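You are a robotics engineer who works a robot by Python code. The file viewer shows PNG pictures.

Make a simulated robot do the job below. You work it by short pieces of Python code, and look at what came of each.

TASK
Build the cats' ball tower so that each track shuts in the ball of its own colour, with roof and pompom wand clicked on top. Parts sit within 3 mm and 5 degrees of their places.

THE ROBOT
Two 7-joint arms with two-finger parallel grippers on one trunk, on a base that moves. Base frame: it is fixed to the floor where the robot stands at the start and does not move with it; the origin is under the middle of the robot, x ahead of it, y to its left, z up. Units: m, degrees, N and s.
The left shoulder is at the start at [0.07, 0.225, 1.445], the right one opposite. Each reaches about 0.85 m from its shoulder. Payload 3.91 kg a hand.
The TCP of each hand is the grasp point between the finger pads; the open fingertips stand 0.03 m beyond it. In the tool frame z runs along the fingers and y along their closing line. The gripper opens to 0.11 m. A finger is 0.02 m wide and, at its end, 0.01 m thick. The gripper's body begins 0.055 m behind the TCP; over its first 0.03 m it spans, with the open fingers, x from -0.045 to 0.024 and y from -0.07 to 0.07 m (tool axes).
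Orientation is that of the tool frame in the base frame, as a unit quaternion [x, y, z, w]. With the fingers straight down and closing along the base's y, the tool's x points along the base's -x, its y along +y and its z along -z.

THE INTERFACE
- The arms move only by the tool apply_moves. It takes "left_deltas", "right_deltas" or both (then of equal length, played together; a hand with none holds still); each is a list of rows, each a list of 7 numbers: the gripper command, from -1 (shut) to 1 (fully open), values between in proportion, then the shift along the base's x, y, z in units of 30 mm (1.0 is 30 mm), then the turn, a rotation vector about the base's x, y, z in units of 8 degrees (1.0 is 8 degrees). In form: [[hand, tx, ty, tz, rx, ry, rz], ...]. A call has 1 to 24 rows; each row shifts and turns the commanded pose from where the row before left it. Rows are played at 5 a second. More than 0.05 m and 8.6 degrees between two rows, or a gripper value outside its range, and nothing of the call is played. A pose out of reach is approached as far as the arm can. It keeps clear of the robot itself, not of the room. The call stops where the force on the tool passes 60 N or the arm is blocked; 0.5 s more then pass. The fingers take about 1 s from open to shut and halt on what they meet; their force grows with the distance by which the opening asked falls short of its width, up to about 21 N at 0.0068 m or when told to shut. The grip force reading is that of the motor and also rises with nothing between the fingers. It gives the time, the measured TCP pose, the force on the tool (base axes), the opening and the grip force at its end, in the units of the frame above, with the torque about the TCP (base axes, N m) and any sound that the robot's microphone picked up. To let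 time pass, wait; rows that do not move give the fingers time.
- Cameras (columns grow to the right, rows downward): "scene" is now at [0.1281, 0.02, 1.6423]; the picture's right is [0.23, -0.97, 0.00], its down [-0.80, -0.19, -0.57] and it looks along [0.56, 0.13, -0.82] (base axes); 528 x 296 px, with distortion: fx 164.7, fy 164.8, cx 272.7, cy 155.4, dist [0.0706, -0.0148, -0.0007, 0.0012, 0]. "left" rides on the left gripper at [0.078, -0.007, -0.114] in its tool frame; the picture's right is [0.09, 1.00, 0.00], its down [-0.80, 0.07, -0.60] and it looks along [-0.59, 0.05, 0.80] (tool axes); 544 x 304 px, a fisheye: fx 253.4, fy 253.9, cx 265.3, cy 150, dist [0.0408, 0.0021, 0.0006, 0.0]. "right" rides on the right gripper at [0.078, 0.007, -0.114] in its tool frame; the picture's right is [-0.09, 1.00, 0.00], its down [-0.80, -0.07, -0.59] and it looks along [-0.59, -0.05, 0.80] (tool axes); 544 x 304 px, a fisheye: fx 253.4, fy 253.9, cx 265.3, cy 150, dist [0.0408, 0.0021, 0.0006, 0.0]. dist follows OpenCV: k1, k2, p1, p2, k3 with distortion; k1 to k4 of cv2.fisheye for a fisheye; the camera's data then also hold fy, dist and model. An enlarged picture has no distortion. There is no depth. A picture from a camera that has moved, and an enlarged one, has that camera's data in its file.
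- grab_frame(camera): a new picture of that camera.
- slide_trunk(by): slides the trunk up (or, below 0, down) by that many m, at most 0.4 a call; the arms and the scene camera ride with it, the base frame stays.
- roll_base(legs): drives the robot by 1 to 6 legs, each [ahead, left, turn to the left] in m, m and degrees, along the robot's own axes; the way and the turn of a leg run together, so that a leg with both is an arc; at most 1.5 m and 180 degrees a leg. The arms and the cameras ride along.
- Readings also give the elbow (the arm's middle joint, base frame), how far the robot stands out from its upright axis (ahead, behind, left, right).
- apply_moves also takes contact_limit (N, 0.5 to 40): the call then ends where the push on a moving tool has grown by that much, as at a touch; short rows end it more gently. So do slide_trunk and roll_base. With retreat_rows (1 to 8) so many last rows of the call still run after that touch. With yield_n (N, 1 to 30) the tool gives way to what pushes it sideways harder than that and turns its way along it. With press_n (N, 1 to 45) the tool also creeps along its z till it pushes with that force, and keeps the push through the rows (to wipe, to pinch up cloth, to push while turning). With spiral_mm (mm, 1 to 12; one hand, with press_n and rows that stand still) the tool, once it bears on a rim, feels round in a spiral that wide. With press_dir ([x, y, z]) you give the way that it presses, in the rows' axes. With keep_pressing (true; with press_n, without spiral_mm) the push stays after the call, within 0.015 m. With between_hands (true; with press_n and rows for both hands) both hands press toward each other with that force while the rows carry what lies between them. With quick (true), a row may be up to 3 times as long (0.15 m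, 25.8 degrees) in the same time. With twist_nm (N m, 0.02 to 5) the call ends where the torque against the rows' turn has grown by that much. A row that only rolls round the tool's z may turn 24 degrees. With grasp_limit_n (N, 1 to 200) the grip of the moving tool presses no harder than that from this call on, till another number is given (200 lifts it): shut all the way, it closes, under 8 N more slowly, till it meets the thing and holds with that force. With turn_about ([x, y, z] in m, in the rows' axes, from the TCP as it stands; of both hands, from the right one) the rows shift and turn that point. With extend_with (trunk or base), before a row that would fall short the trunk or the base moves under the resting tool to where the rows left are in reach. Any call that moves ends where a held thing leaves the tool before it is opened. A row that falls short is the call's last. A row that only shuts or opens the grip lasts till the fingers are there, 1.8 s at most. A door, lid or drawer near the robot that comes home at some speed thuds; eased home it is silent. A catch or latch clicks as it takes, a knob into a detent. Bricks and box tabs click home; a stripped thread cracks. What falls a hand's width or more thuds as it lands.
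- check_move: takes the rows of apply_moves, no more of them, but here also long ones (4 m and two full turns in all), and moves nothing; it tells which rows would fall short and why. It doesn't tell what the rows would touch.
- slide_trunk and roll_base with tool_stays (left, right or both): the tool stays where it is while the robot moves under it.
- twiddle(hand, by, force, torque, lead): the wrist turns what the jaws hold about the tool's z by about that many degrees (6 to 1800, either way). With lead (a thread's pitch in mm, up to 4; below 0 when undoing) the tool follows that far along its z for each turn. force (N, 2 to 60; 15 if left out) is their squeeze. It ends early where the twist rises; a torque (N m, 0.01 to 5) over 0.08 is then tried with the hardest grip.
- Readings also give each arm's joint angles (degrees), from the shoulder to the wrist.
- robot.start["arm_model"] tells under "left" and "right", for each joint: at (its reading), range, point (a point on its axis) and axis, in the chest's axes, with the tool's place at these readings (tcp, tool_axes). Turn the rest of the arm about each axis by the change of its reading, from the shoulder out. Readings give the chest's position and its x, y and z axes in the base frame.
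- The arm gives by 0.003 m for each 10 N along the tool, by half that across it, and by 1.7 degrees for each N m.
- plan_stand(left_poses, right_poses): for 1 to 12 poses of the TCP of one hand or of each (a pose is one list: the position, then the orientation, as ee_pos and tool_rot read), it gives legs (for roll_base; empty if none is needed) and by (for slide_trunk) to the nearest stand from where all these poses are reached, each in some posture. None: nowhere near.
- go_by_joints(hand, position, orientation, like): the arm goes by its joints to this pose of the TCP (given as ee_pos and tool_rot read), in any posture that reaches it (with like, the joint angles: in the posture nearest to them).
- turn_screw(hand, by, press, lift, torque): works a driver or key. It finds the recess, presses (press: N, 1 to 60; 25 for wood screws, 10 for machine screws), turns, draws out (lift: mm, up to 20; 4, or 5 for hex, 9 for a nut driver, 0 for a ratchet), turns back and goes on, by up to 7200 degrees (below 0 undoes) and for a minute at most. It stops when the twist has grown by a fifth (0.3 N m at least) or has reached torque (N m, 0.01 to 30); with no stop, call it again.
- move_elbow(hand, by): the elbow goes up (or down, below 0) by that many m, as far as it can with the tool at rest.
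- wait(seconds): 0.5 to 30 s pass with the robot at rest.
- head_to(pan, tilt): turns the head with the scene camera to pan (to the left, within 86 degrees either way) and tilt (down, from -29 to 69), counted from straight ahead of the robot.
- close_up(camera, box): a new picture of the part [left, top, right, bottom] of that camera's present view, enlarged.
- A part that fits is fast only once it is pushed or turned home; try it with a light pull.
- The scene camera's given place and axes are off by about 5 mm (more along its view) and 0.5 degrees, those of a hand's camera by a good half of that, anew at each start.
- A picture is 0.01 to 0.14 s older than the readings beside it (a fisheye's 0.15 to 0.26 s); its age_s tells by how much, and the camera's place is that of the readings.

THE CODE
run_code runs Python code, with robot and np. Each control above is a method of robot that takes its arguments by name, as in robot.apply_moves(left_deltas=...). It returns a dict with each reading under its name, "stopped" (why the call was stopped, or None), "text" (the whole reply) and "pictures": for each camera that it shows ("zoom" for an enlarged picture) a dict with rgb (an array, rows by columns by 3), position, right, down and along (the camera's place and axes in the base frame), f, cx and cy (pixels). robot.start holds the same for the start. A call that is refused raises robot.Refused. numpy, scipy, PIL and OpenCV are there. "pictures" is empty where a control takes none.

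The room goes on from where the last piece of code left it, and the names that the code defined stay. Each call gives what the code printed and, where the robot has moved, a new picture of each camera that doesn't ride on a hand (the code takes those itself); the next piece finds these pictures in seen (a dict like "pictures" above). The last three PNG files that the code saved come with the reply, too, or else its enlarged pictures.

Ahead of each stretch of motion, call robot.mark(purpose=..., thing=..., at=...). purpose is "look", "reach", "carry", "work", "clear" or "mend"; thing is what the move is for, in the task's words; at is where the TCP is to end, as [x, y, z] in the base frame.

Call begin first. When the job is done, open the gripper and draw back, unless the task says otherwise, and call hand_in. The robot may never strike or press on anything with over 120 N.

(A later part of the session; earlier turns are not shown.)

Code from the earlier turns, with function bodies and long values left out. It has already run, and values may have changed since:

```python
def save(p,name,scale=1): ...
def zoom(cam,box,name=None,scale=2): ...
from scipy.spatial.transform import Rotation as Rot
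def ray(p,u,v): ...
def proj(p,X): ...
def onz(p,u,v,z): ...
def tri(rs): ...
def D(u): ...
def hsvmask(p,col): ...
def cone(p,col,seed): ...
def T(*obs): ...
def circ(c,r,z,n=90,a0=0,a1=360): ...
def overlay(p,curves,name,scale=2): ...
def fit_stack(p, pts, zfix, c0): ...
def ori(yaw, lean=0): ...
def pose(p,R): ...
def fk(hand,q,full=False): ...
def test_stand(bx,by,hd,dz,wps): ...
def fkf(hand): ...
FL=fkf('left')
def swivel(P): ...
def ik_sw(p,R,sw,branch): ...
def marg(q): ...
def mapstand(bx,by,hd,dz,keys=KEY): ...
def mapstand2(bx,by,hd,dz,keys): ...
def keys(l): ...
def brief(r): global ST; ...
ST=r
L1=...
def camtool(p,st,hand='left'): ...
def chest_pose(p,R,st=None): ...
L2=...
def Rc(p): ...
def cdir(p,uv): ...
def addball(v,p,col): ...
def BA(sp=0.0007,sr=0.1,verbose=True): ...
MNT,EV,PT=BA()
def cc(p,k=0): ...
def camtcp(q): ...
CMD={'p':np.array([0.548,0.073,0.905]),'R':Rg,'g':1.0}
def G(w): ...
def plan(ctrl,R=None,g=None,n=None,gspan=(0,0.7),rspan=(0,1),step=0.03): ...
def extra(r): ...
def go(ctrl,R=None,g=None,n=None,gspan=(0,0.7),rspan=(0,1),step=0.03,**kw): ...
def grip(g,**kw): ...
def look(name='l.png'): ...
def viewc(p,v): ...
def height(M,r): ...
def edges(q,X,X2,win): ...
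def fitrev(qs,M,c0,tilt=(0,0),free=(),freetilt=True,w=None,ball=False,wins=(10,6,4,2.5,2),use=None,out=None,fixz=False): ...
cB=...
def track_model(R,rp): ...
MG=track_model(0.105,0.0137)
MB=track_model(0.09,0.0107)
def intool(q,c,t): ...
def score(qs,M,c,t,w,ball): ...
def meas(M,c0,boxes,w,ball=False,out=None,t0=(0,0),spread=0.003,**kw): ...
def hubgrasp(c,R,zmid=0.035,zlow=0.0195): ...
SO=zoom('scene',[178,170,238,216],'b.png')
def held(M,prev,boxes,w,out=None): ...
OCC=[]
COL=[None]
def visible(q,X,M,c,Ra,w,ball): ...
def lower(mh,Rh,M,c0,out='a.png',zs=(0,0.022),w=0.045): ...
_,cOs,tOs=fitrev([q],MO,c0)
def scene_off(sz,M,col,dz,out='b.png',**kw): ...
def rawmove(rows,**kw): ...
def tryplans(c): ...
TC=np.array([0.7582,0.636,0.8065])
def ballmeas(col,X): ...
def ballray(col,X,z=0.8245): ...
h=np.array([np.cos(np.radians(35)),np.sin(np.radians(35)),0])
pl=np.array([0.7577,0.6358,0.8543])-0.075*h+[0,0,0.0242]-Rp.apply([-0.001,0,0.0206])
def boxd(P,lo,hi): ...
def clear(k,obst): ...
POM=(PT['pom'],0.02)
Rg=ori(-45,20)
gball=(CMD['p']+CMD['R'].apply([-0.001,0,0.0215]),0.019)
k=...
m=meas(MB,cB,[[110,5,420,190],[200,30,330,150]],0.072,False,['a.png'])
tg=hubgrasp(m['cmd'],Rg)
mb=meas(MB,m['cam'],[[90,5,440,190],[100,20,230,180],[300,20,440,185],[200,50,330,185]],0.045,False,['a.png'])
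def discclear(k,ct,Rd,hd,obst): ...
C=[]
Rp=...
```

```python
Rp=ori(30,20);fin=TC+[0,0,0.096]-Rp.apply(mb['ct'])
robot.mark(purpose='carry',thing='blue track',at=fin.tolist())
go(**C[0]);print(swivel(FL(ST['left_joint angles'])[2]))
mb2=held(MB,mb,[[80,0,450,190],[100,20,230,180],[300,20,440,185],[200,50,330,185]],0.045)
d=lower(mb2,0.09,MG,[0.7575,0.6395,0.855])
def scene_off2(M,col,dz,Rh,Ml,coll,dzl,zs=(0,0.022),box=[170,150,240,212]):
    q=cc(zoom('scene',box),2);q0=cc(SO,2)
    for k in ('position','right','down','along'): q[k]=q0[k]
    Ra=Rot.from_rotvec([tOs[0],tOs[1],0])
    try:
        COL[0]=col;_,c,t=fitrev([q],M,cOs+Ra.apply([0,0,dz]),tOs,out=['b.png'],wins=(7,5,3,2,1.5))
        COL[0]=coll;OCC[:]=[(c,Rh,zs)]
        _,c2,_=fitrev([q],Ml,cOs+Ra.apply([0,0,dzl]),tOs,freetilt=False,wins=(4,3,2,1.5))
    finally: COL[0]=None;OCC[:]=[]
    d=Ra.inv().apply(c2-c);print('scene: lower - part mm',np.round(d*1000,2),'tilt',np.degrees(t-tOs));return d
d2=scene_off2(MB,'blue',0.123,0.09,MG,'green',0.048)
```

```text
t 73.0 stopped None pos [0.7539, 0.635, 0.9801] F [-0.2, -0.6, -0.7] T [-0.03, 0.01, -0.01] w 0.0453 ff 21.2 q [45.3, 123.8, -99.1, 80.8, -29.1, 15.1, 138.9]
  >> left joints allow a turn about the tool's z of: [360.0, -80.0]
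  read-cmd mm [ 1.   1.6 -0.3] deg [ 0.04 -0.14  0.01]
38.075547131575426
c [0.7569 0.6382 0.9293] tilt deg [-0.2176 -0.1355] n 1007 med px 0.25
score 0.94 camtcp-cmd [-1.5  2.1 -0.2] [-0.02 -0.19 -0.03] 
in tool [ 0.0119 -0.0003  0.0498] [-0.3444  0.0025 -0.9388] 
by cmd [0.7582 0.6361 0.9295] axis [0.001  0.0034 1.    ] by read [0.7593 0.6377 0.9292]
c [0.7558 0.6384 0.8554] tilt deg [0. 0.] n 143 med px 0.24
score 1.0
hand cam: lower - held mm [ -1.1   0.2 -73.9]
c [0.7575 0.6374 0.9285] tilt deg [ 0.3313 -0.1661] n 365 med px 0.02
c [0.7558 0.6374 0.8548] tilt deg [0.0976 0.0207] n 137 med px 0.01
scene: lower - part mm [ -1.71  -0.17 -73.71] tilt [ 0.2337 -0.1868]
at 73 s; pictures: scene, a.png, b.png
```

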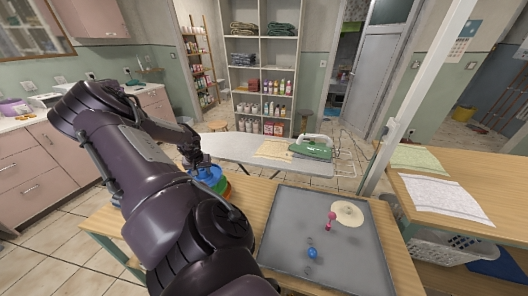

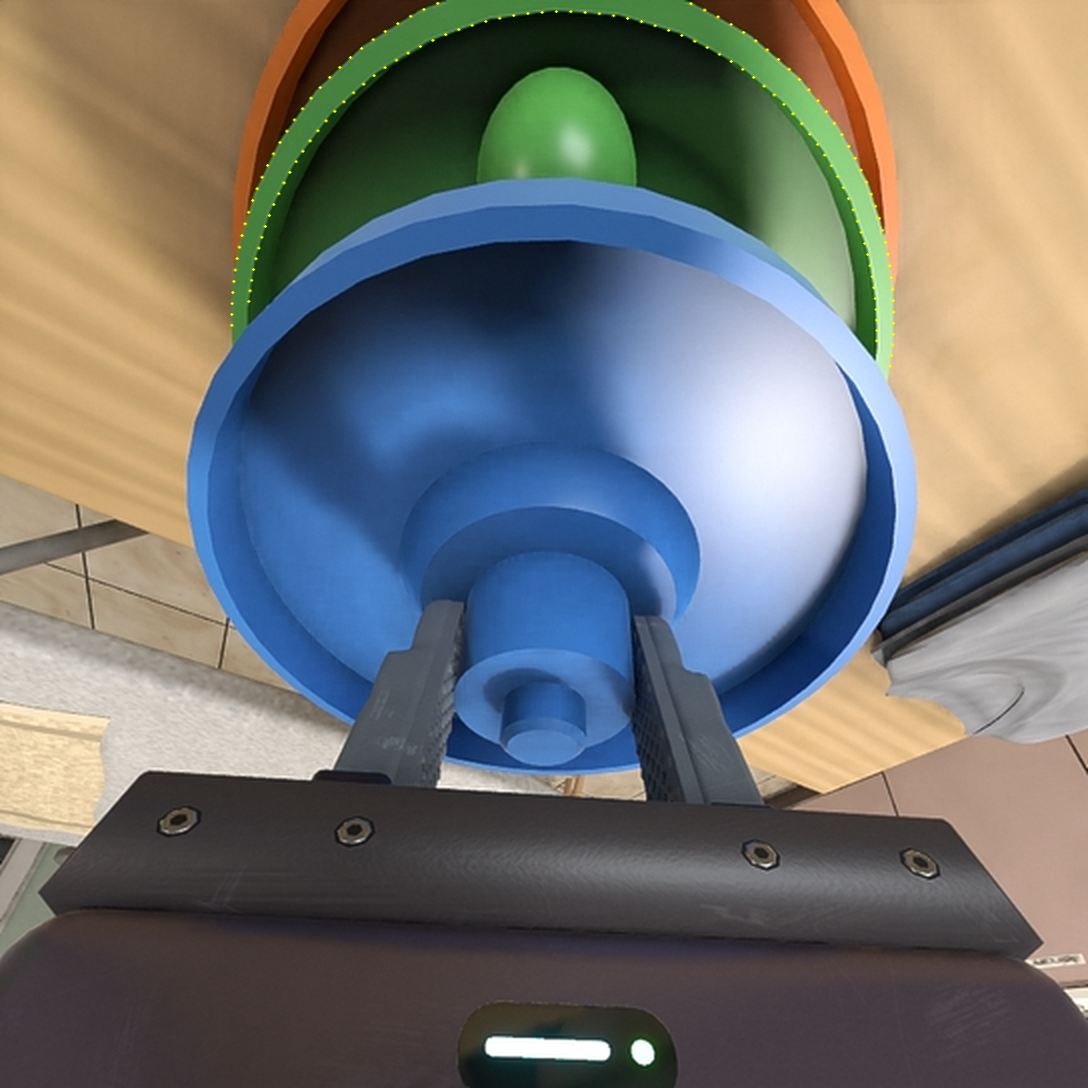

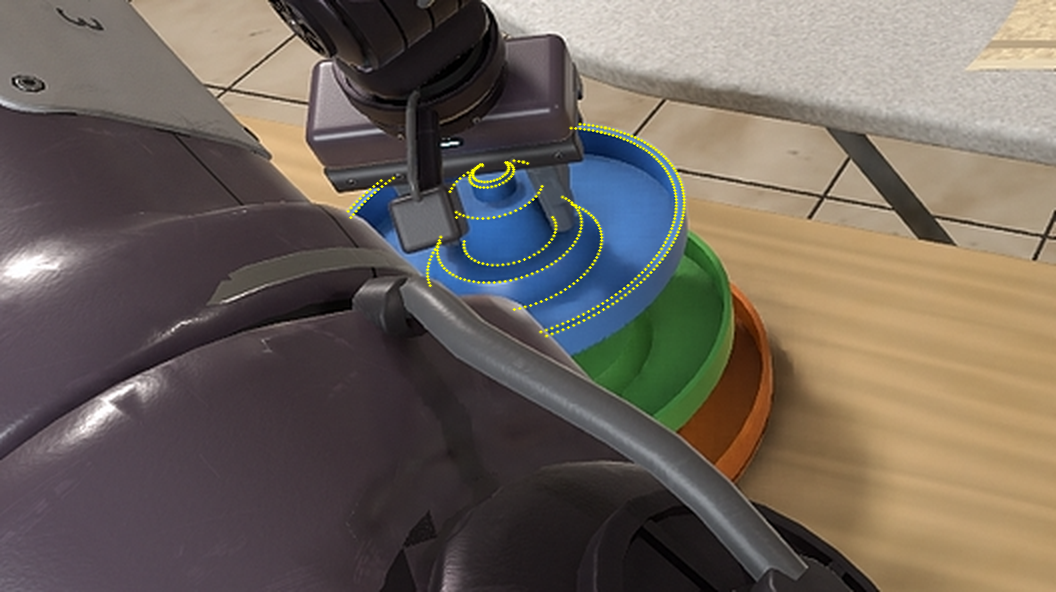

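```python
def insert(d,pitch,first=0.009):
    tot=-d[2]-pitch;n=int(np.ceil((tot-first)/0.0025))
    rows=[[-1,d[0]/2/0.03,d[1]/2/0.03,-first/2/0.03,0,0,0]]*2+[[-1,0,0,-(tot-first)/n/0.03,0,0,0]]*n
    print(robot.check_move(left_deltas=[[float(x) for x in w] for w in rows]+[[-1,0,0,-0.4,0,0,0]])['text'])
    return rawmove(rows,contact_limit=5)
dd=0.6*d+0.4*d2;fin=CMD['p']+dd+[0,0,0.048]
robot.mark(purpose='carry',thing='blue track',at=fin.tolist())
insert(dd,0.0485)
mb3=held(MB,mb2,[[80,0,450,190],[200,50,330,185]],0.045)
d=lower(mb3,0.09,MG,mb3['cam']-[0,0,0.049])
```

```text
every row is in reach
t 75.5 stopped None pos [0.7523, 0.634, 0.955] F [0.7, 0.1, -0.6] T [0.0, -0.03, 0.0] w 0.0453 ff 20.9 q [47.1, 121.2, -103.1, 79.5, -26.5, 13.9, 139.5]
  >> left joints allow a turn about the tool's z of: [360.0, -110.0]
c [0.7564 0.6387 0.9048] tilt deg [-0.309 -0.126] n 702 med px 0.24
score 0.92 camtcp-cmd [-0.6  2.6  0.6] [-0.08 -0.18 -0.07] 
in tool [ 0.0119 -0.0003  0.0498] [-0.3447  0.0031 -0.9387] 
by cmd [0.7568 0.6361 0.9042] axis [0.0009 0.0041 1.    ] by read [0.7577 0.6367 0.9042]
c [0.757  0.6386 0.855 ] tilt deg [0. 0.] n 154 med px 0.24
score 0.9935064935064936
hand cam: lower - held mm [  0.63  -0.09 -49.77]
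at 76 s; pictures: scene, a.png
```

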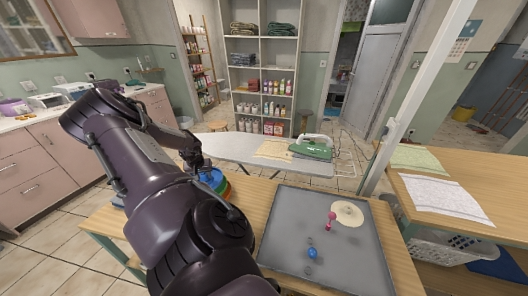

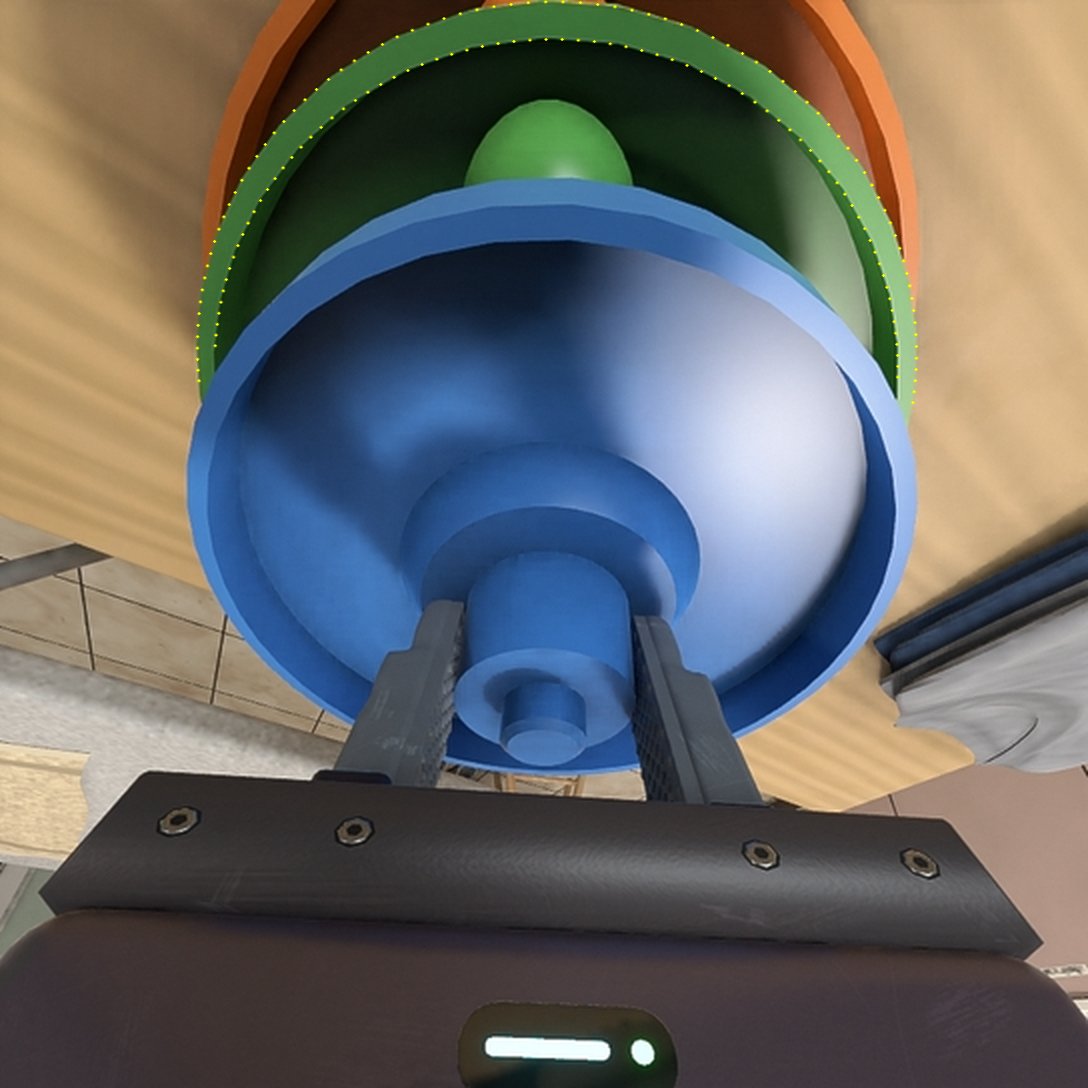

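```python
seat=CMD['p']+[0,0,-0.0018]
robot.mark(purpose='work',thing='blue track',at=seat.tolist())
r=rawmove([[-1,0,0,0,0,0,0]]*5,press_n=15,press_dir=[0,0,-1])
mb4=held(MB,mb2,[[80,0,450,190],[200,50,330,185]],0.045)
d=lower(mb4,0.09,MG,mb4['cam']-[0,0,0.048])
```

```text
t 76.7 stopped None pos [0.752, 0.6339, 0.9537] F [3.1, 0.0, 14.2] T [0.02, -0.07, -0.08] w 0.0453 ff 21.1 q [47.4, 120.4, -103.8, 78.7, -25.9, 13.8, 139.6]
  >> left joints allow a turn about the tool's z of: [360.0, -110.0]
  >> heard: snap
c [0.7571 0.6386 0.9037] tilt deg [-0.217   0.0106] n 702 med px 0.25
score 0.93 camtcp-cmd [-0.2  1.9  0.7] [ 0.18 -0.42 -0.07] 
in tool [ 0.0122 -0.0002  0.0496] [-0.3514  0.0022 -0.9362] 
by cmd [0.7569 0.6365 0.9029] axis [0.0075 0.0069 0.9999] by read [0.7574 0.6366 0.903 ]
c [0.7572 0.6385 0.8556] tilt deg [0. 0.] n 152 med px 0.24
score 0.993421052631579
hand cam: lower - held mm [  0.06  -0.13 -48.07]
at 77 s; pictures: scene, a.png
```

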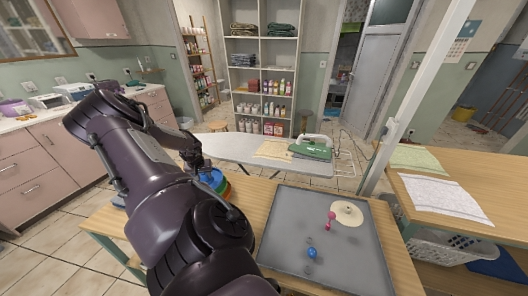

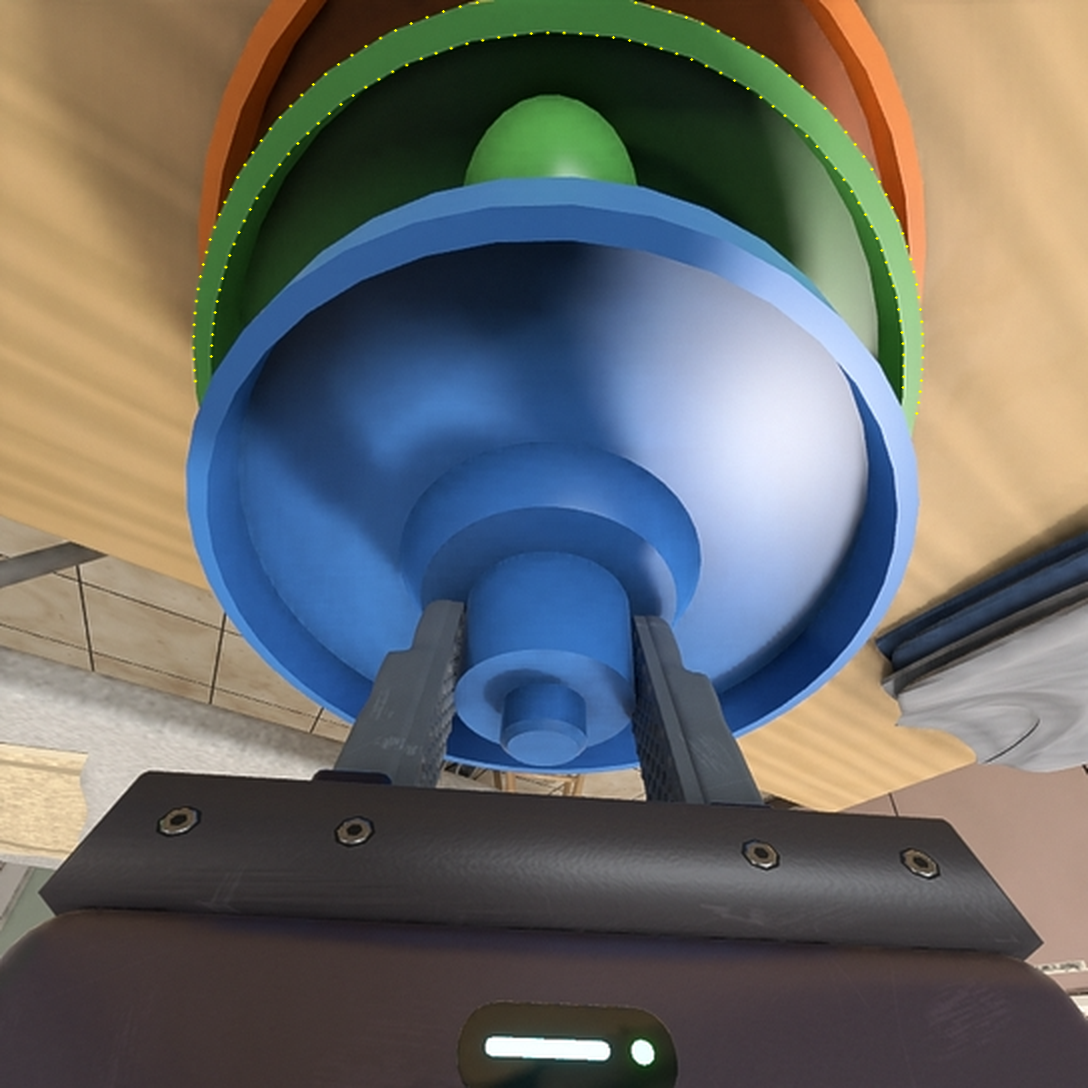

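```python
robot.mark(purpose='work',thing='blue track',at=(seat+[0,0,0.001]).tolist())
r=rawmove([[-1,0,0,0.00275/0.03,0,0,0]]*4+[[-1,0,0,0,0,0,0]]*2);print(r.get('left_mean force'))
mb4=held(MB,mb2,[[80,0,450,190],[200,50,330,185]],0.045)
d=lower(mb4,0.09,MG,mb4['cam']-[0,0,0.048])
```

```text
t 78.2 stopped None pos [0.7534, 0.6324, 0.9538] F [-0.3, 0.1, -7.9] T [0.01, 0.01, -0.02] w 0.0453 ff 20.8 q [46.9, 121.0, -102.7, 79.4, -27.2, 14.0, 139.4]
  >> left joints allow a turn about the tool's z of: [360.0, -110.0]
[0.18, 0.48, -7.25]
c [0.7556 0.6391 0.9033] tilt deg [-0.1217  0.4629] n 702 med px 0.24
score 0.92 camtcp-cmd [ -1.3   2.4 -10.6] [ 0.02  0.5  -0.05] 
in tool [ 0.0117 -0.0003  0.0498] [-0.3426  0.0025 -0.9395] 
by cmd [0.7573 0.6367 0.9139] axis [-0.0007  0.0024  1.    ] by read [0.7585 0.6351 0.9029]
c [0.7554 0.6391 0.8556] tilt deg [0. 0.] n 153 med px 0.24
score 1.0
hand cam: lower - held mm [ -0.17   0.   -47.7 ]
at 78 s; pictures: scene, a.png
```

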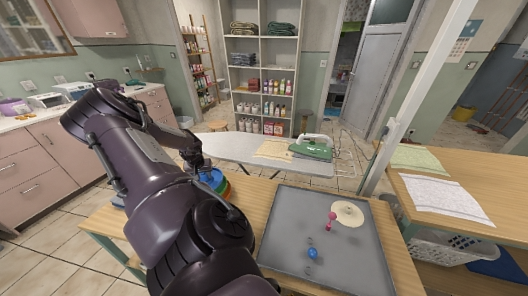

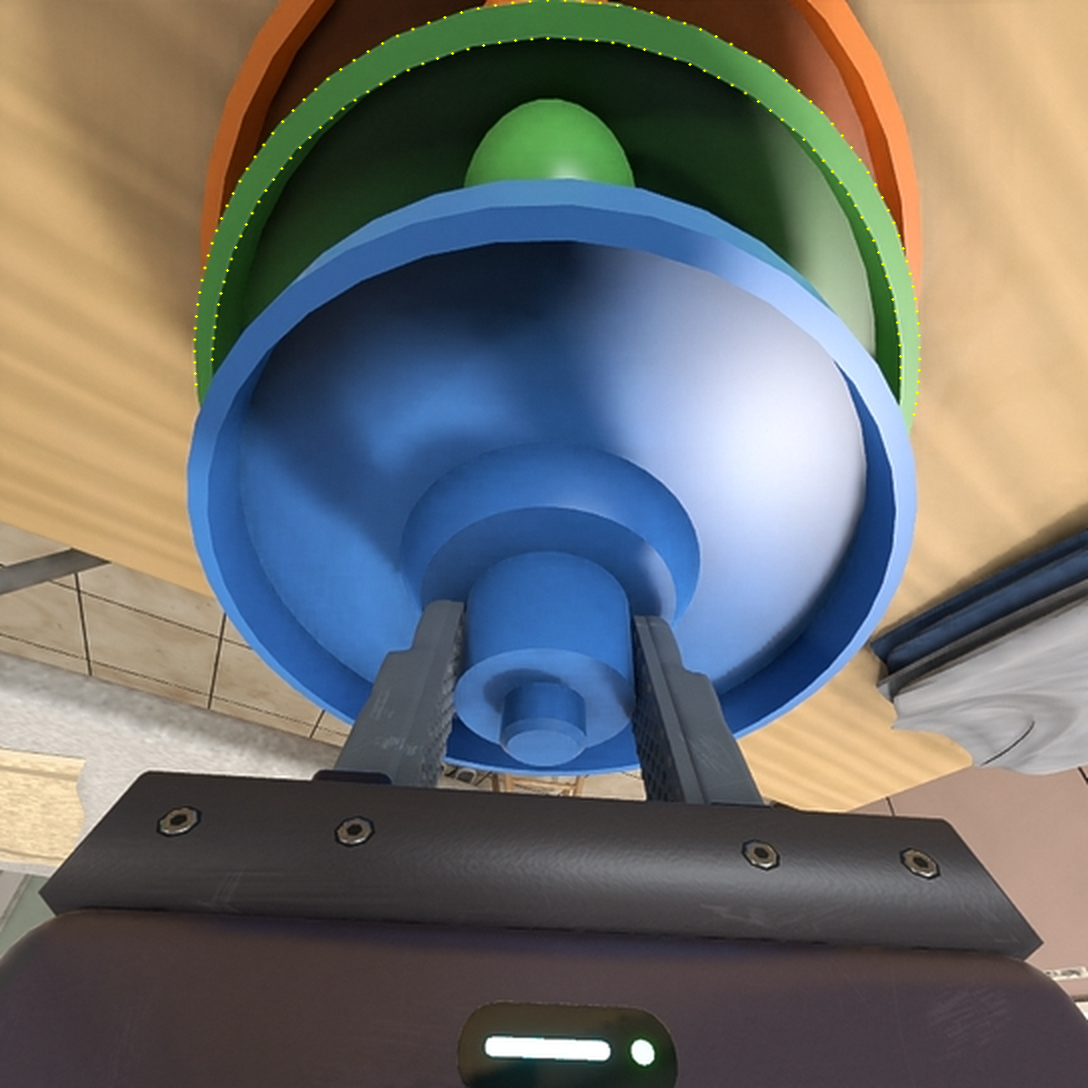

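```python
robot.mark(purpose='clear',thing='blue track',at=(seat+[0,0,0.05]).tolist())
r=rawmove([[-1,0,0,-0.0018/0.03,0,0,0],[-1,0,0,-0.0017/0.03,0,0,0],[G(0.068),0,0,0,0,0,0]])
CMD['p']=seat.copy();print(seat)
mt=held(MB,mb2,[[80,0,450,190],[200,50,330,185]],0.068,['a.png'])
h=np.array([np.cos(np.radians(30)),np.sin(np.radians(30)),0]);C=[]
bb=PT['blue']+[-0.001,-0.003,-0.0016]
for lean in (0,10,20):
  for yaw in (-15,-30):
    for mid in ([0.70,0.33,0.95],):
      for rs in ((0.08,0.85),):
        Rg=ori(yaw,lean);zt=Rg.apply([0,0,1]);tg=bb-0.02*zt
        C.append(dict(ctrl=[CMD['p']-0.015*h+[0,0,0.045],CMD['p']-0.03*h+[0,-0.008,0.06],mid,tg-0.08*zt,tg-0.04*zt,tg],R=Rg,g=G(0.062),rspan=rs));print(len(C)-1,lean,yaw,mid,rs)
tryplans(C)
```

```text
t 79.3 stopped None pos [0.7512, 0.6333, 0.9533] F [-0.1, 0.4, -0.1] T [-0.02, 0.02, 0.03] w 0.0683 ff 0.1 q [47.2, 120.9, -103.2, 79.3, -26.8, 13.9, 139.5]
  >> left joints allow a turn about the tool's z of: [360.0, -110.0]
[0.7516 0.6334 0.9533]
c [0.7561 0.6401 0.9037] tilt deg [-0.1083  0.0214] n 749 med px 0.25
score 0.87 camtcp-cmd [-0.8  3.4  2. ] [0.01 0.11 0.05] 
in tool [0.0117 0.     0.0505] [-0.3417  0.0026 -0.9398] 
by cmd [0.757  0.6366 0.9018] axis [-0.0016  0.002   1.    ] by read [0.7565 0.6363 0.9018]
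0 0 -15 [0.7, 0.33, 0.95] (0.08, 0.85)
1 0 -30 [0.7, 0.33, 0.95] (0.08, 0.85)
2 10 -15 [0.7, 0.33, 0.95] (0.08, 0.85)
3 10 -30 [0.7, 0.33, 0.95] (0.08, 0.85)
4 20 -15 [0.7, 0.33, 0.95] (0.08, 0.85)
5 20 -30 [0.7, 0.33, 0.95] (0.08, 0.85)
0 24 max step 0.037 3.4 every row is in reach
1 24 max step 0.037 4.4 every row is in reach
2 24 max step 0.038 3.2 every row is in reach
3 24 max step 0.037 4.2 every row is in reach
4 24 max step 0.038 3.1 every row is in reach
5 24 max step 0.037 4.2 every row is in reach
at 79 s; pictures: scene, a.png
```

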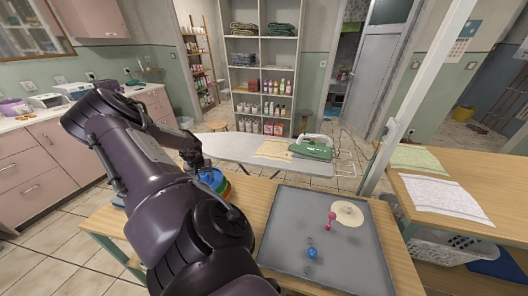

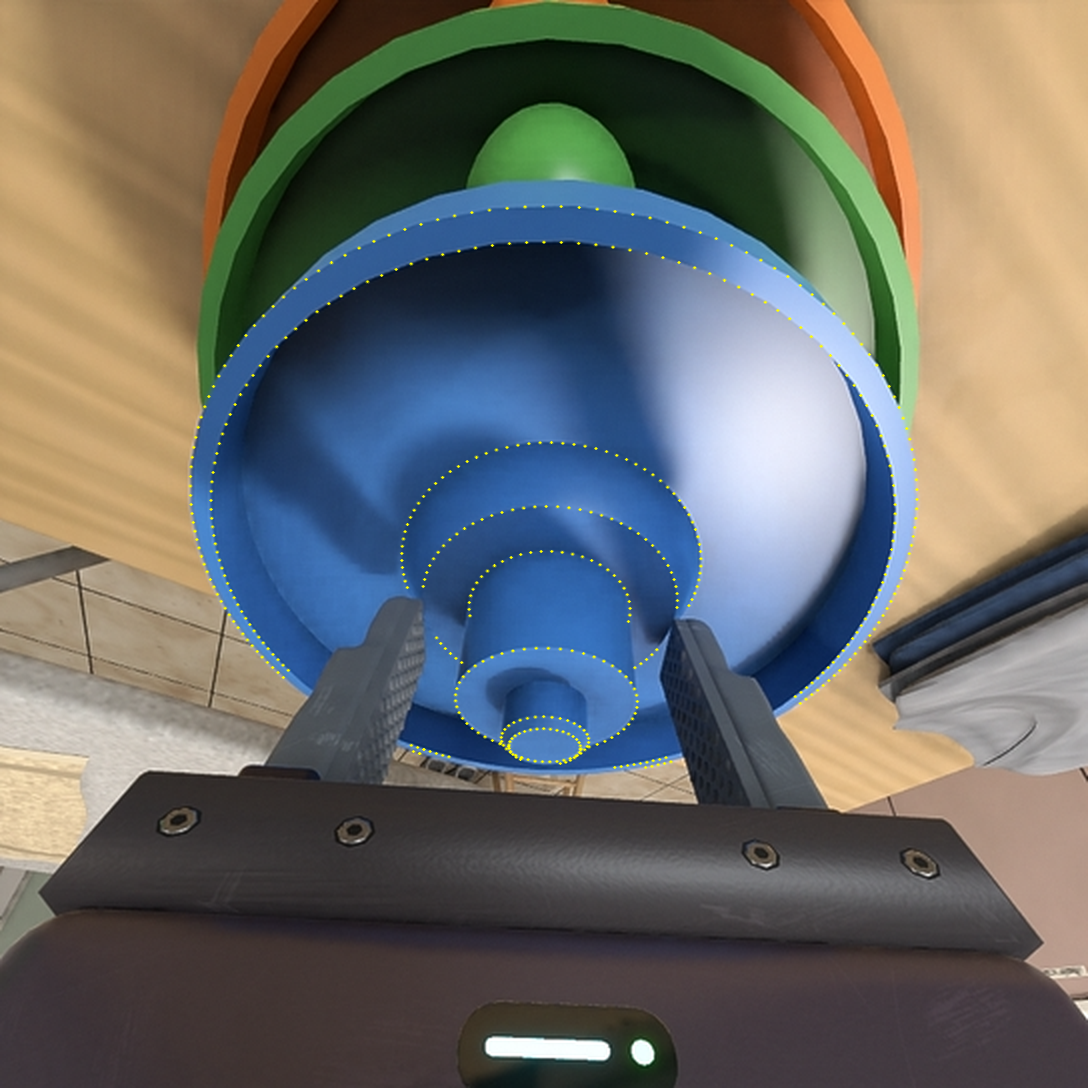

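```python
TC=np.array([0.757,0.6366,0.806])
Rg=ori(-20,10);zt=Rg.apply([0,0,1]);tg=bb-0.02*zt
k=dict(ctrl=[CMD['p']-0.015*h+[0,0,0.045],CMD['p']-0.03*h+[0,-0.008,0.06],[0.70,0.33,0.95],tg-0.075*zt,tg-0.042*zt],R=Rg,g=G(0.062),rspan=(0.08,0.9))
print(clear(k,[(TC+[0,0,0.096+0.052],0.014),(TC+[0,0,0.096+0.04],0.025),POM]))
robot.mark(purpose='reach',thing='blue ball',at=tg.tolist())
go(**k);print(swivel(FL(ST['left_joint angles'])[2]))
look('c.png');W9=zoom('left',[215,120,300,190])
bbm=ballray('blue',PT['blue']);print(bbm,bb);assert np.linalg.norm(bbm-bb)<0.008
tg=bbm-0.02*zt
go([tg],g=G(0.056),n=5)
grip(-1,grasp_limit_n=10)
assert 0.034<ST['left_width']<0.039
_,bt=ballmeas('blue',PT['blue'])
Rp=ori(32,18);h=np.array([np.cos(np.radians(32)),np.sin(np.radians(32)),0])
pl=TC-0.0605*h+[0,0,0.096+0.024]-Rp.apply([-0.001,0,0.02]);ab=pl-0.012*h+[0,0,0.05];print(pl)
k=dict(ctrl=[CMD['p']+[0,0,0.07],[0.69,0.33,1.0],ab],R=Rp,rspan=(0.08,1))
robot.mark(purpose='carry',thing='blue ball',at=pl.tolist())
go(**k);print(swivel(FL(ST['left_joint angles'])[2]))
p=look()
m=meas(MB,mt['cam'],[[120,30,410,190],[130,40,240,170],[290,40,400,175]],0.037,True,['a.png'])
```

```text
[0.019 0.009 0.109]
t 84.4 stopped None pos [0.5995, 0.0661, 0.8856] F [0.3, 0.4, 0.0] T [-0.01, -0.02, 0.03] w 0.0623 ff 0.0 q [40.6, 68.7, -62.8, 118.8, -75.7, -33.0, 156.9]
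  >> left joints allow a turn about the tool's z of: [330.0, -10.0]
  read-cmd mm [ 0.3 -1.8 -0.2] deg [-0.18  0.13 -0.13]
93.18042789759036
[0.6088 0.0648 0.8245] [0.6093 0.0642 0.8247]
t 85.6 stopped None pos [0.6054, 0.0646, 0.8448] F [0.3, 0.0, -0.4] T [0.0, -0.03, 0.0] w 0.0562 ff 0.1 q [37.0, 66.4, -64.9, 112.3, -67.6, -35.4, 149.7]
  >> left joints allow a turn about the tool's z of: [330.0, -20.0]
  read-cmd mm [-0.1 -1.4  0.6] deg [-0.06  0.22 -0.01]
t 88.3 stopped None pos [0.6066, 0.0657, 0.8461] F [-0.6, 0.9, 0.1] T [0.02, -0.01, 0.02] w 0.0368 ff 10.2 q [36.9, 66.4, -64.8, 112.5, -67.8, -35.7, 149.8]
  >> left joints allow a turn about the tool's z of: [330.0, -20.0]
blue in tool [-0.0012 -0.0001  0.0205] by cmd [0.6099 0.0642 0.8242]
[0.6996 0.6008 0.9447]
t 93.0 stopped None pos [0.6887, 0.5944, 0.9957] F [0.3, 0.1, 0.4] T [-0.03, -0.01, -0.02] w 0.0368 ff 9.6 q [46.9, 135.6, -98.0, 98.9, -33.3, 9.2, 141.1]
  >> left joints allow a turn about the tool's z of: [360.0, -50.0]
  read-cmd mm [-0.8 -0.   1. ] deg [ 0.12  0.09 -0.24]
41.42519660332597
c [0.7555 0.6391 0.9046] tilt deg [-0.0834  0.1502] n 596 med px 0.24
score 0.96 camtcp-cmd [-1.3  1.1  2.6] [ 0.17  0.11 -0.22] 
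in tool [-0.0476  0.0012  0.113 ] [-0.3117  0.0033 -0.9502] 
by cmd [0.7568 0.6379 0.9019] axis [0.0007 0.0044 1.    ] by read [0.7561 0.6378 0.9029]
at 93 s; pictures: scene, c.png, l.png, a.png
```

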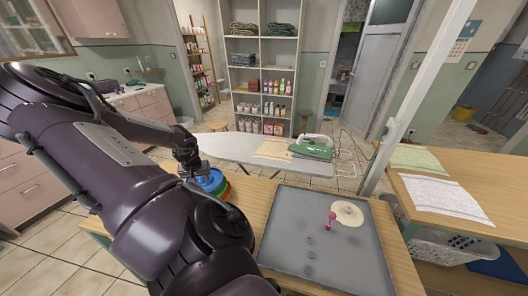

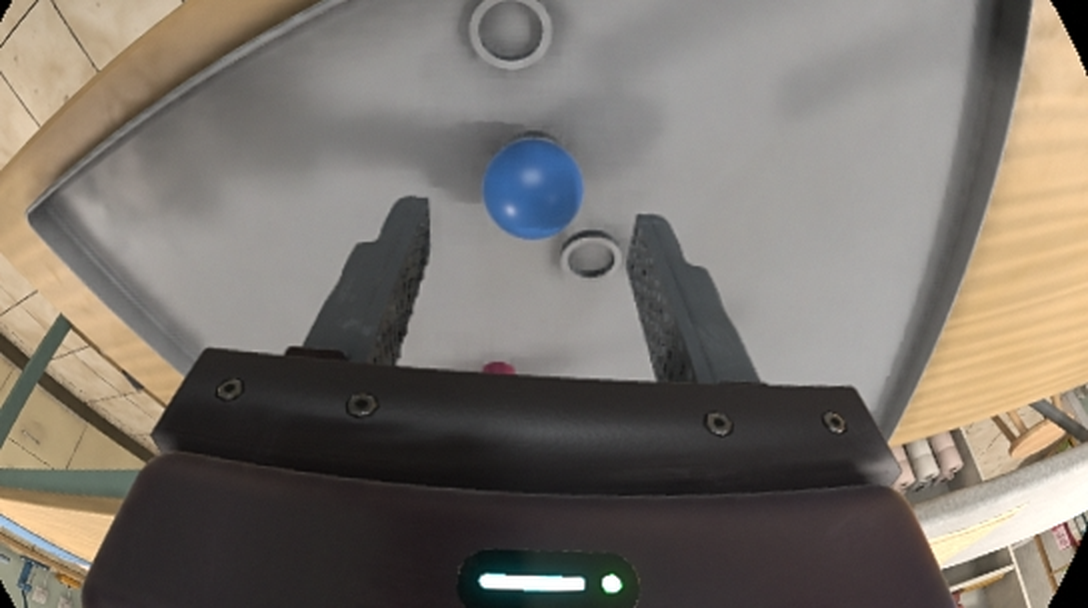

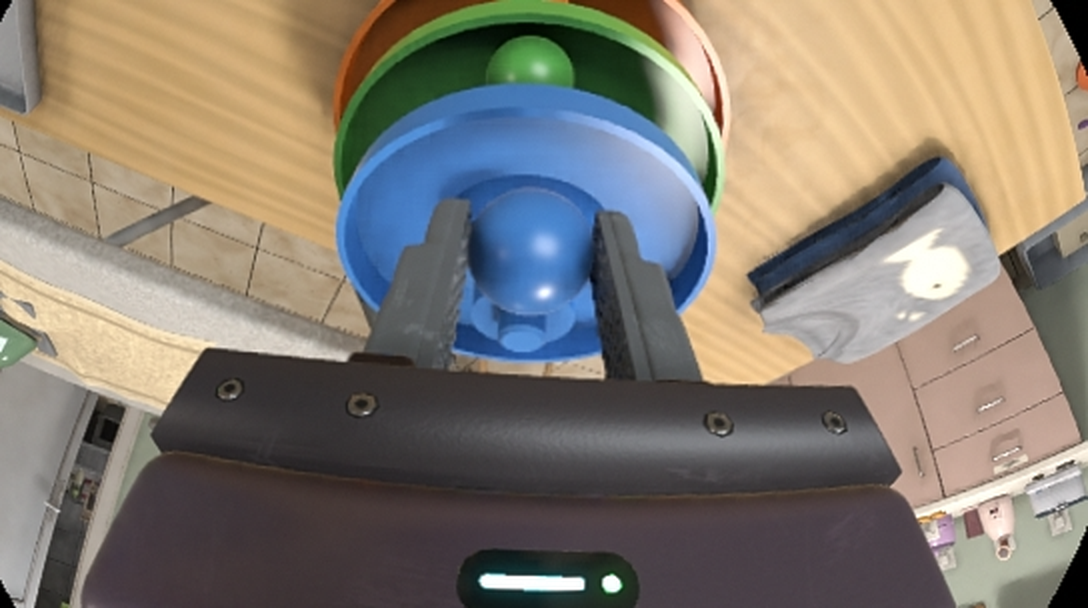

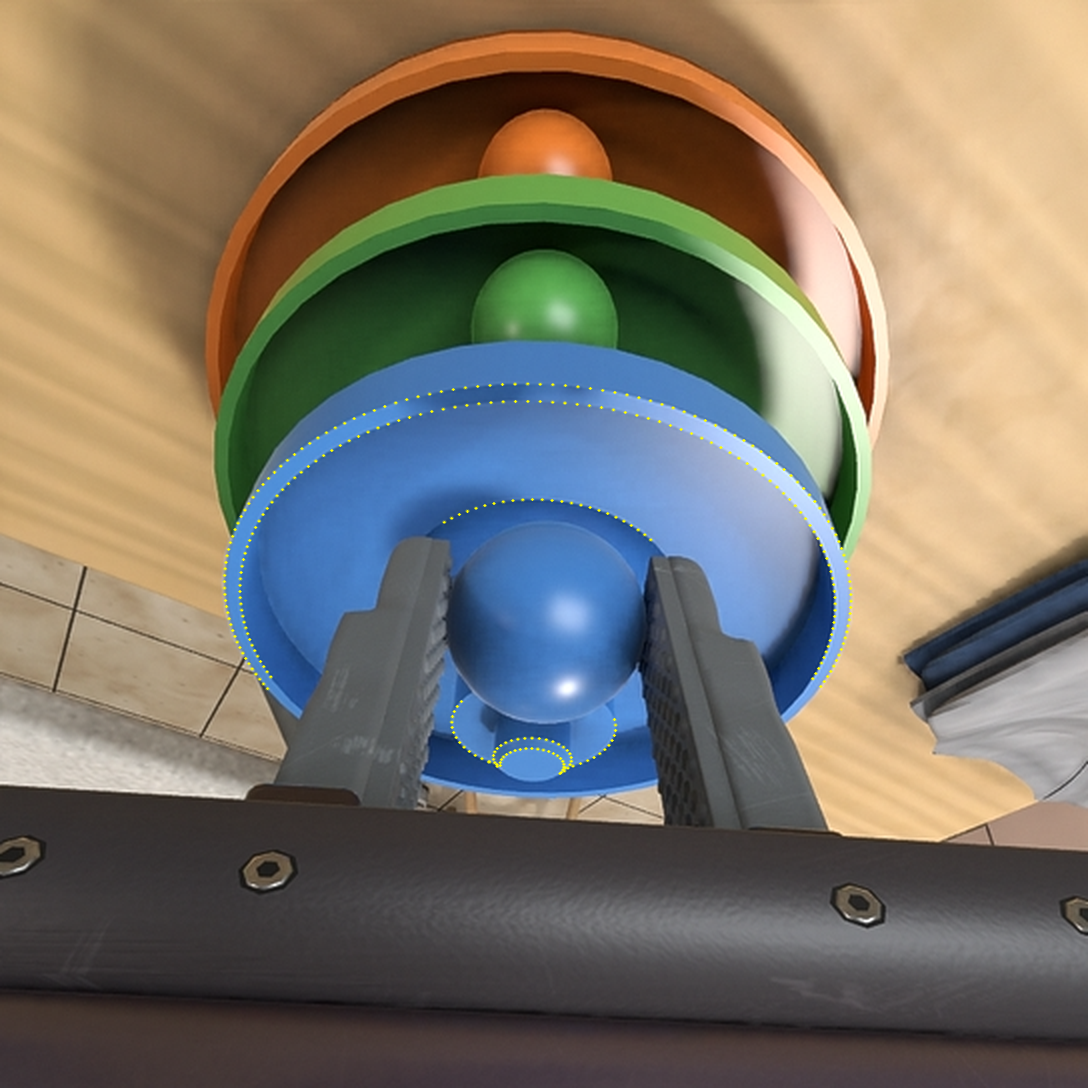

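```python
pl=np.array([0.7569,0.6372,0.9019])-0.060*h+[0,0,0.0241]-Rp.apply([-0.001,0,0.0206])
robot.mark(purpose='carry',thing='blue ball',at=pl.tolist())
go([pl+[0,0,0.025],pl],n=6)
robot.mark(purpose='clear',thing='blue ball',at=(pl+[0,0,0.05]).tolist())
grip(G(0.047))
p=look()
q1=viewc(L1['roof'],'L1');q2=viewc(L2['wand'],'L2')
fit_stack(q1,{'edge':([(106,520),(530,184),(1000,590),(590,935),(300,838),(850,290)],0.8075),'kb':([(435,600),(545,535),(663,640)],0.82),'kt':([(430,700),(530,631),(634,720),(590,785)],0.845),'pt':([(495,760),(523,737),(552,762),(523,784)],0.855)},0.8075,(0.86,-0.078))
fit_stack(q2,{'edge':([(81,650),(430,420),(850,905),(200,835),(700,470),(940,800)],0.8075),'kb':([(402,748),(500,708),(619,782)],0.82),'kt':([(388,868),(478,832),(583,895),(420,915)],0.845),'pc':([(440,940),(474,920),(513,945)],0.853)},0.8075,(0.86,-0.078))
fit_stack(q2,{'bot':([(835,160),(900,117),(968,170)],0.8047),'sh':([(814,310),(883,262),(956,322),(920,365),(850,359)],0.83),'ct':([(851,345),(880,326),(908,348)],0.838)},0.8047,(0.744,0.009))
fit_stack(viewc(L1['wand'],'L1'),{'bot':([(630,280),(700,249),(798,350)],0.8047),'sh':([(556,440),(650,346),(756,455),(690,544)],0.83),'ct':([(607,468),(645,428),(688,470)],0.838)},0.8047,(0.744,0.009))
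d_,a_=cone(viewc(L1['wand'],'L1'),'pink',D((538,703)));print('pom r',np.sin(a_)*np.linalg.norm(PT['pom']-q1['position']))
```

```text
t 94.6 stopped None pos [0.7007, 0.6013, 0.9448] F [-0.2, -0.6, -0.6] T [0.02, -0.02, 0.02] w 0.0368 ff 9.8 q [50.1, 128.1, -105.0, 92.9, -28.7, 7.1, 141.0]
  >> left joints allow a turn about the tool's z of: [360.0, -70.0]
  read-cmd mm [ 0.9 -0.2 -0.5] deg [ 0.23  0.12 -0.23]
t 95.4 stopped None pos [0.7012, 0.6009, 0.9449] F [-0.2, 0.1, -0.2] T [0.02, 0.02, 0.0] w 0.0467 ff 0.1 q [50.0, 128.0, -104.9, 92.8, -28.9, 7.2, 141.1]
  >> left joints allow a turn about the tool's z of: [360.0, -70.0]
centre [ 0.8598 -0.0772] rms 0.5017491146289514
   edge r 0.0748 z 0.8075
   kb r 0.0191 z 0.8212
   kt r 0.0161 z 0.8445
   pt r 0.0045 z 0.8568
centre [ 0.8597 -0.0769] rms 0.6278328308037168
   edge r 0.0742 z 0.8075
   kb r 0.0189 z 0.8206
   kt r 0.0156 z 0.8440
   pc r 0.0060 z 0.8551
centre [0.7438 0.0092] rms 0.13143541314907475
   bot r 0.0098 z 0.8047
   sh r 0.0100 z 0.8368
   ct r 0.0040 z 0.8432
centre [0.7438 0.0095] rms 0.07207066156231236
   bot r 0.0097 z 0.8047
   sh r 0.0099 z 0.8377
   ct r 0.0039 z 0.8436
pom r 0.016382245648713597
at 95 s; pictures: scene, l.png
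```

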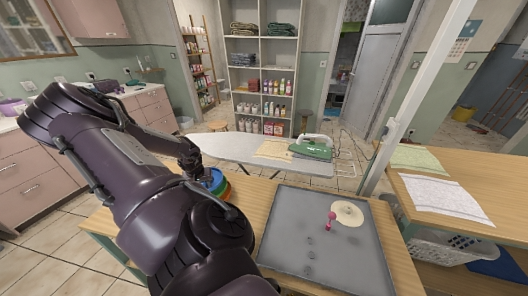

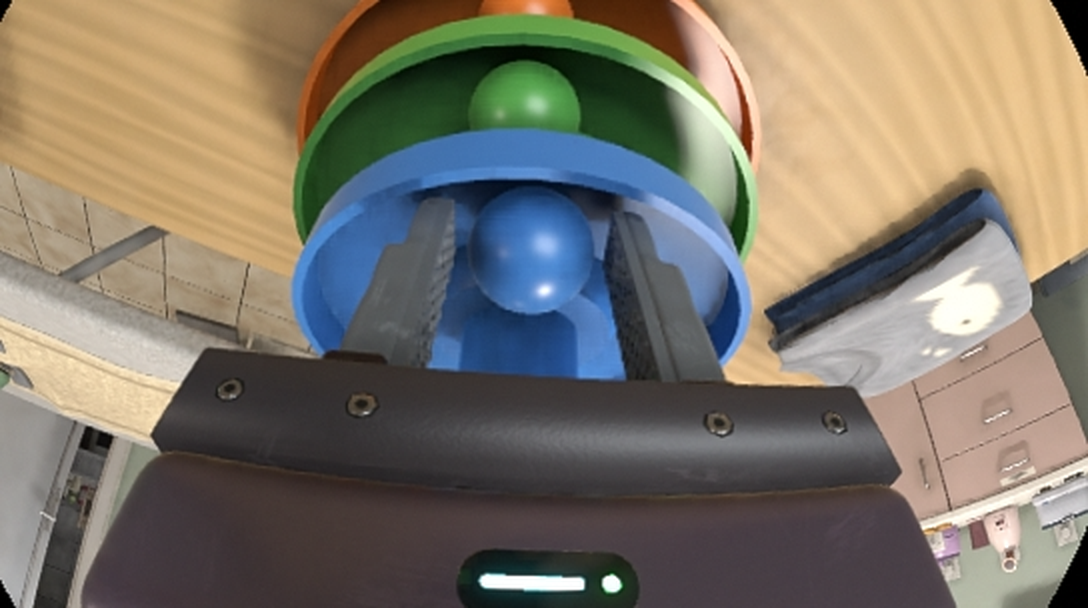

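```python
MR={'edge':[0.0749,0.003],'kb':[0.019,0.016],'kt':[0.016,0.040],'pc':[0.0057,0.050],'pt':[0.0042,0.052],'_prof':[[0,0.004,0.0057,0.0058,0.016,0.019,0.0191,0.075,0.0751],[0.052,0.052,0.05,0.04,0.04,0.037,0.016,0.003,-1]]}
MR,cR,_=fitrev([q1,q2],MR,[0.8598,-0.077,0.8045],free=[('edge',0)]+[(k,j) for k in ('kb','kt','pc','pt') for j in (0,1)],wins=(5,3,2,2),out=['a.png'],w=0.11)
MW={'bot':[0.0099,0.0],'sh':[0.0099,0.0325],'ct':[0.004,0.0385],'_prof':[[0,0.003,0.0031,0.004,0.01,0.0101],[0.085,0.085,0.0385,0.0385,0.0325,-1]]}
MW,cW,_=fitrev([viewc(L1['wand'],'L1'),q2],MW,[0.7438,0.0093,0.8047],free=[('bot',0)]+[(k,j) for k in ('sh','ct') for j in (0,1)],freetilt=False,wins=(5,3,2,2),out=['b.png'],w=0.11)
POM=(PT['pom']+[0,-0.003,0],0.018);bball=(CMD['p']+CMD['R'].apply([-0.001,0,0.0215]),0.019);C=[]
for lean in (18,25):
  for yaw in (0,-10,-70):
    for rs in ((0.08,0.9),):
        Rg=ori(yaw,lean);tg=hubgrasp(cR+[0,-0.003,-0.001],Rg,0.029,0.0185)
        C.append(dict(ctrl=[CMD['p']-0.004*h+[0,0,0.05],CMD['p']-0.01*h+[0,-0.005,0.065],[0.80,0.28,1.0],tg+[0,0.03,0.10],tg+[-0.003,0,0.05]],R=Rg,g=G(0.065),gspan=(0.12,0.5),rspan=rs));print(len(C)-1,lean,yaw,clear(C[-1],[POM,bball]))
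        k=dict(C[-1]);k['ctrl']=k['ctrl']+[tg];C.append(k);print(len(C)-1,'with descent',clear(k,[POM]))
tryplans(C)
```

```text
c [ 0.8597 -0.0774  0.8056] tilt deg [ 0.0261 -0.0157] n 435 med px 0.12
{'edge': [75.0, 3.0], 'kb': [19.1, 14.9], 'kt': [16.0, 38.9], 'pc': [5.7, 49.0], 'pt': [4.4, 50.8]}
c [0.7438 0.0091 0.8047] tilt deg [0. 0.] n 212 med px 0.03
{'bot': [10.0, 0.0], 'sh': [10.0, 32.0], 'ct': [4.0, 38.1]}
0 18 0 [0.064 0.004]
1 with descent [0.041]
2 18 -10 [0.051 0.004]
3 with descent [0.019]
4 18 -70 [0.043 0.004]
5 with descent [0.033]
6 25 0 [0.054 0.004]
7 with descent [0.035]
8 25 -10 [0.041 0.004]
9 with descent [0.017]
10 25 -70 [0.044 0.004]
11 with descent [0.032]
0 24 max step 0.041 2.1 every row is in reach
1 24 max step 0.044 2.1 every row is in reach
2 24 max step 0.041 2.7 every row is in reach
3 24 max step 0.044 2.7 every row is in reach
4 24 max step 0.041 6.6 every row is in reach
5 24 max step 0.044 6.6 every row is in reach
6 24 max step 0.041 2.1 every row is in reach
7 24 max step 0.044 2.1 every row is in reach
8 24 max step 0.041 2.8 every row is in reach
9 24 max step 0.044 2.8 every row is in reach
10 24 max step 0.041 6.7 every row is in reach
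11 24 max step 0.044 6.7 every row is in reach
at 95 s; pictures: scene, a.png, b.png
```

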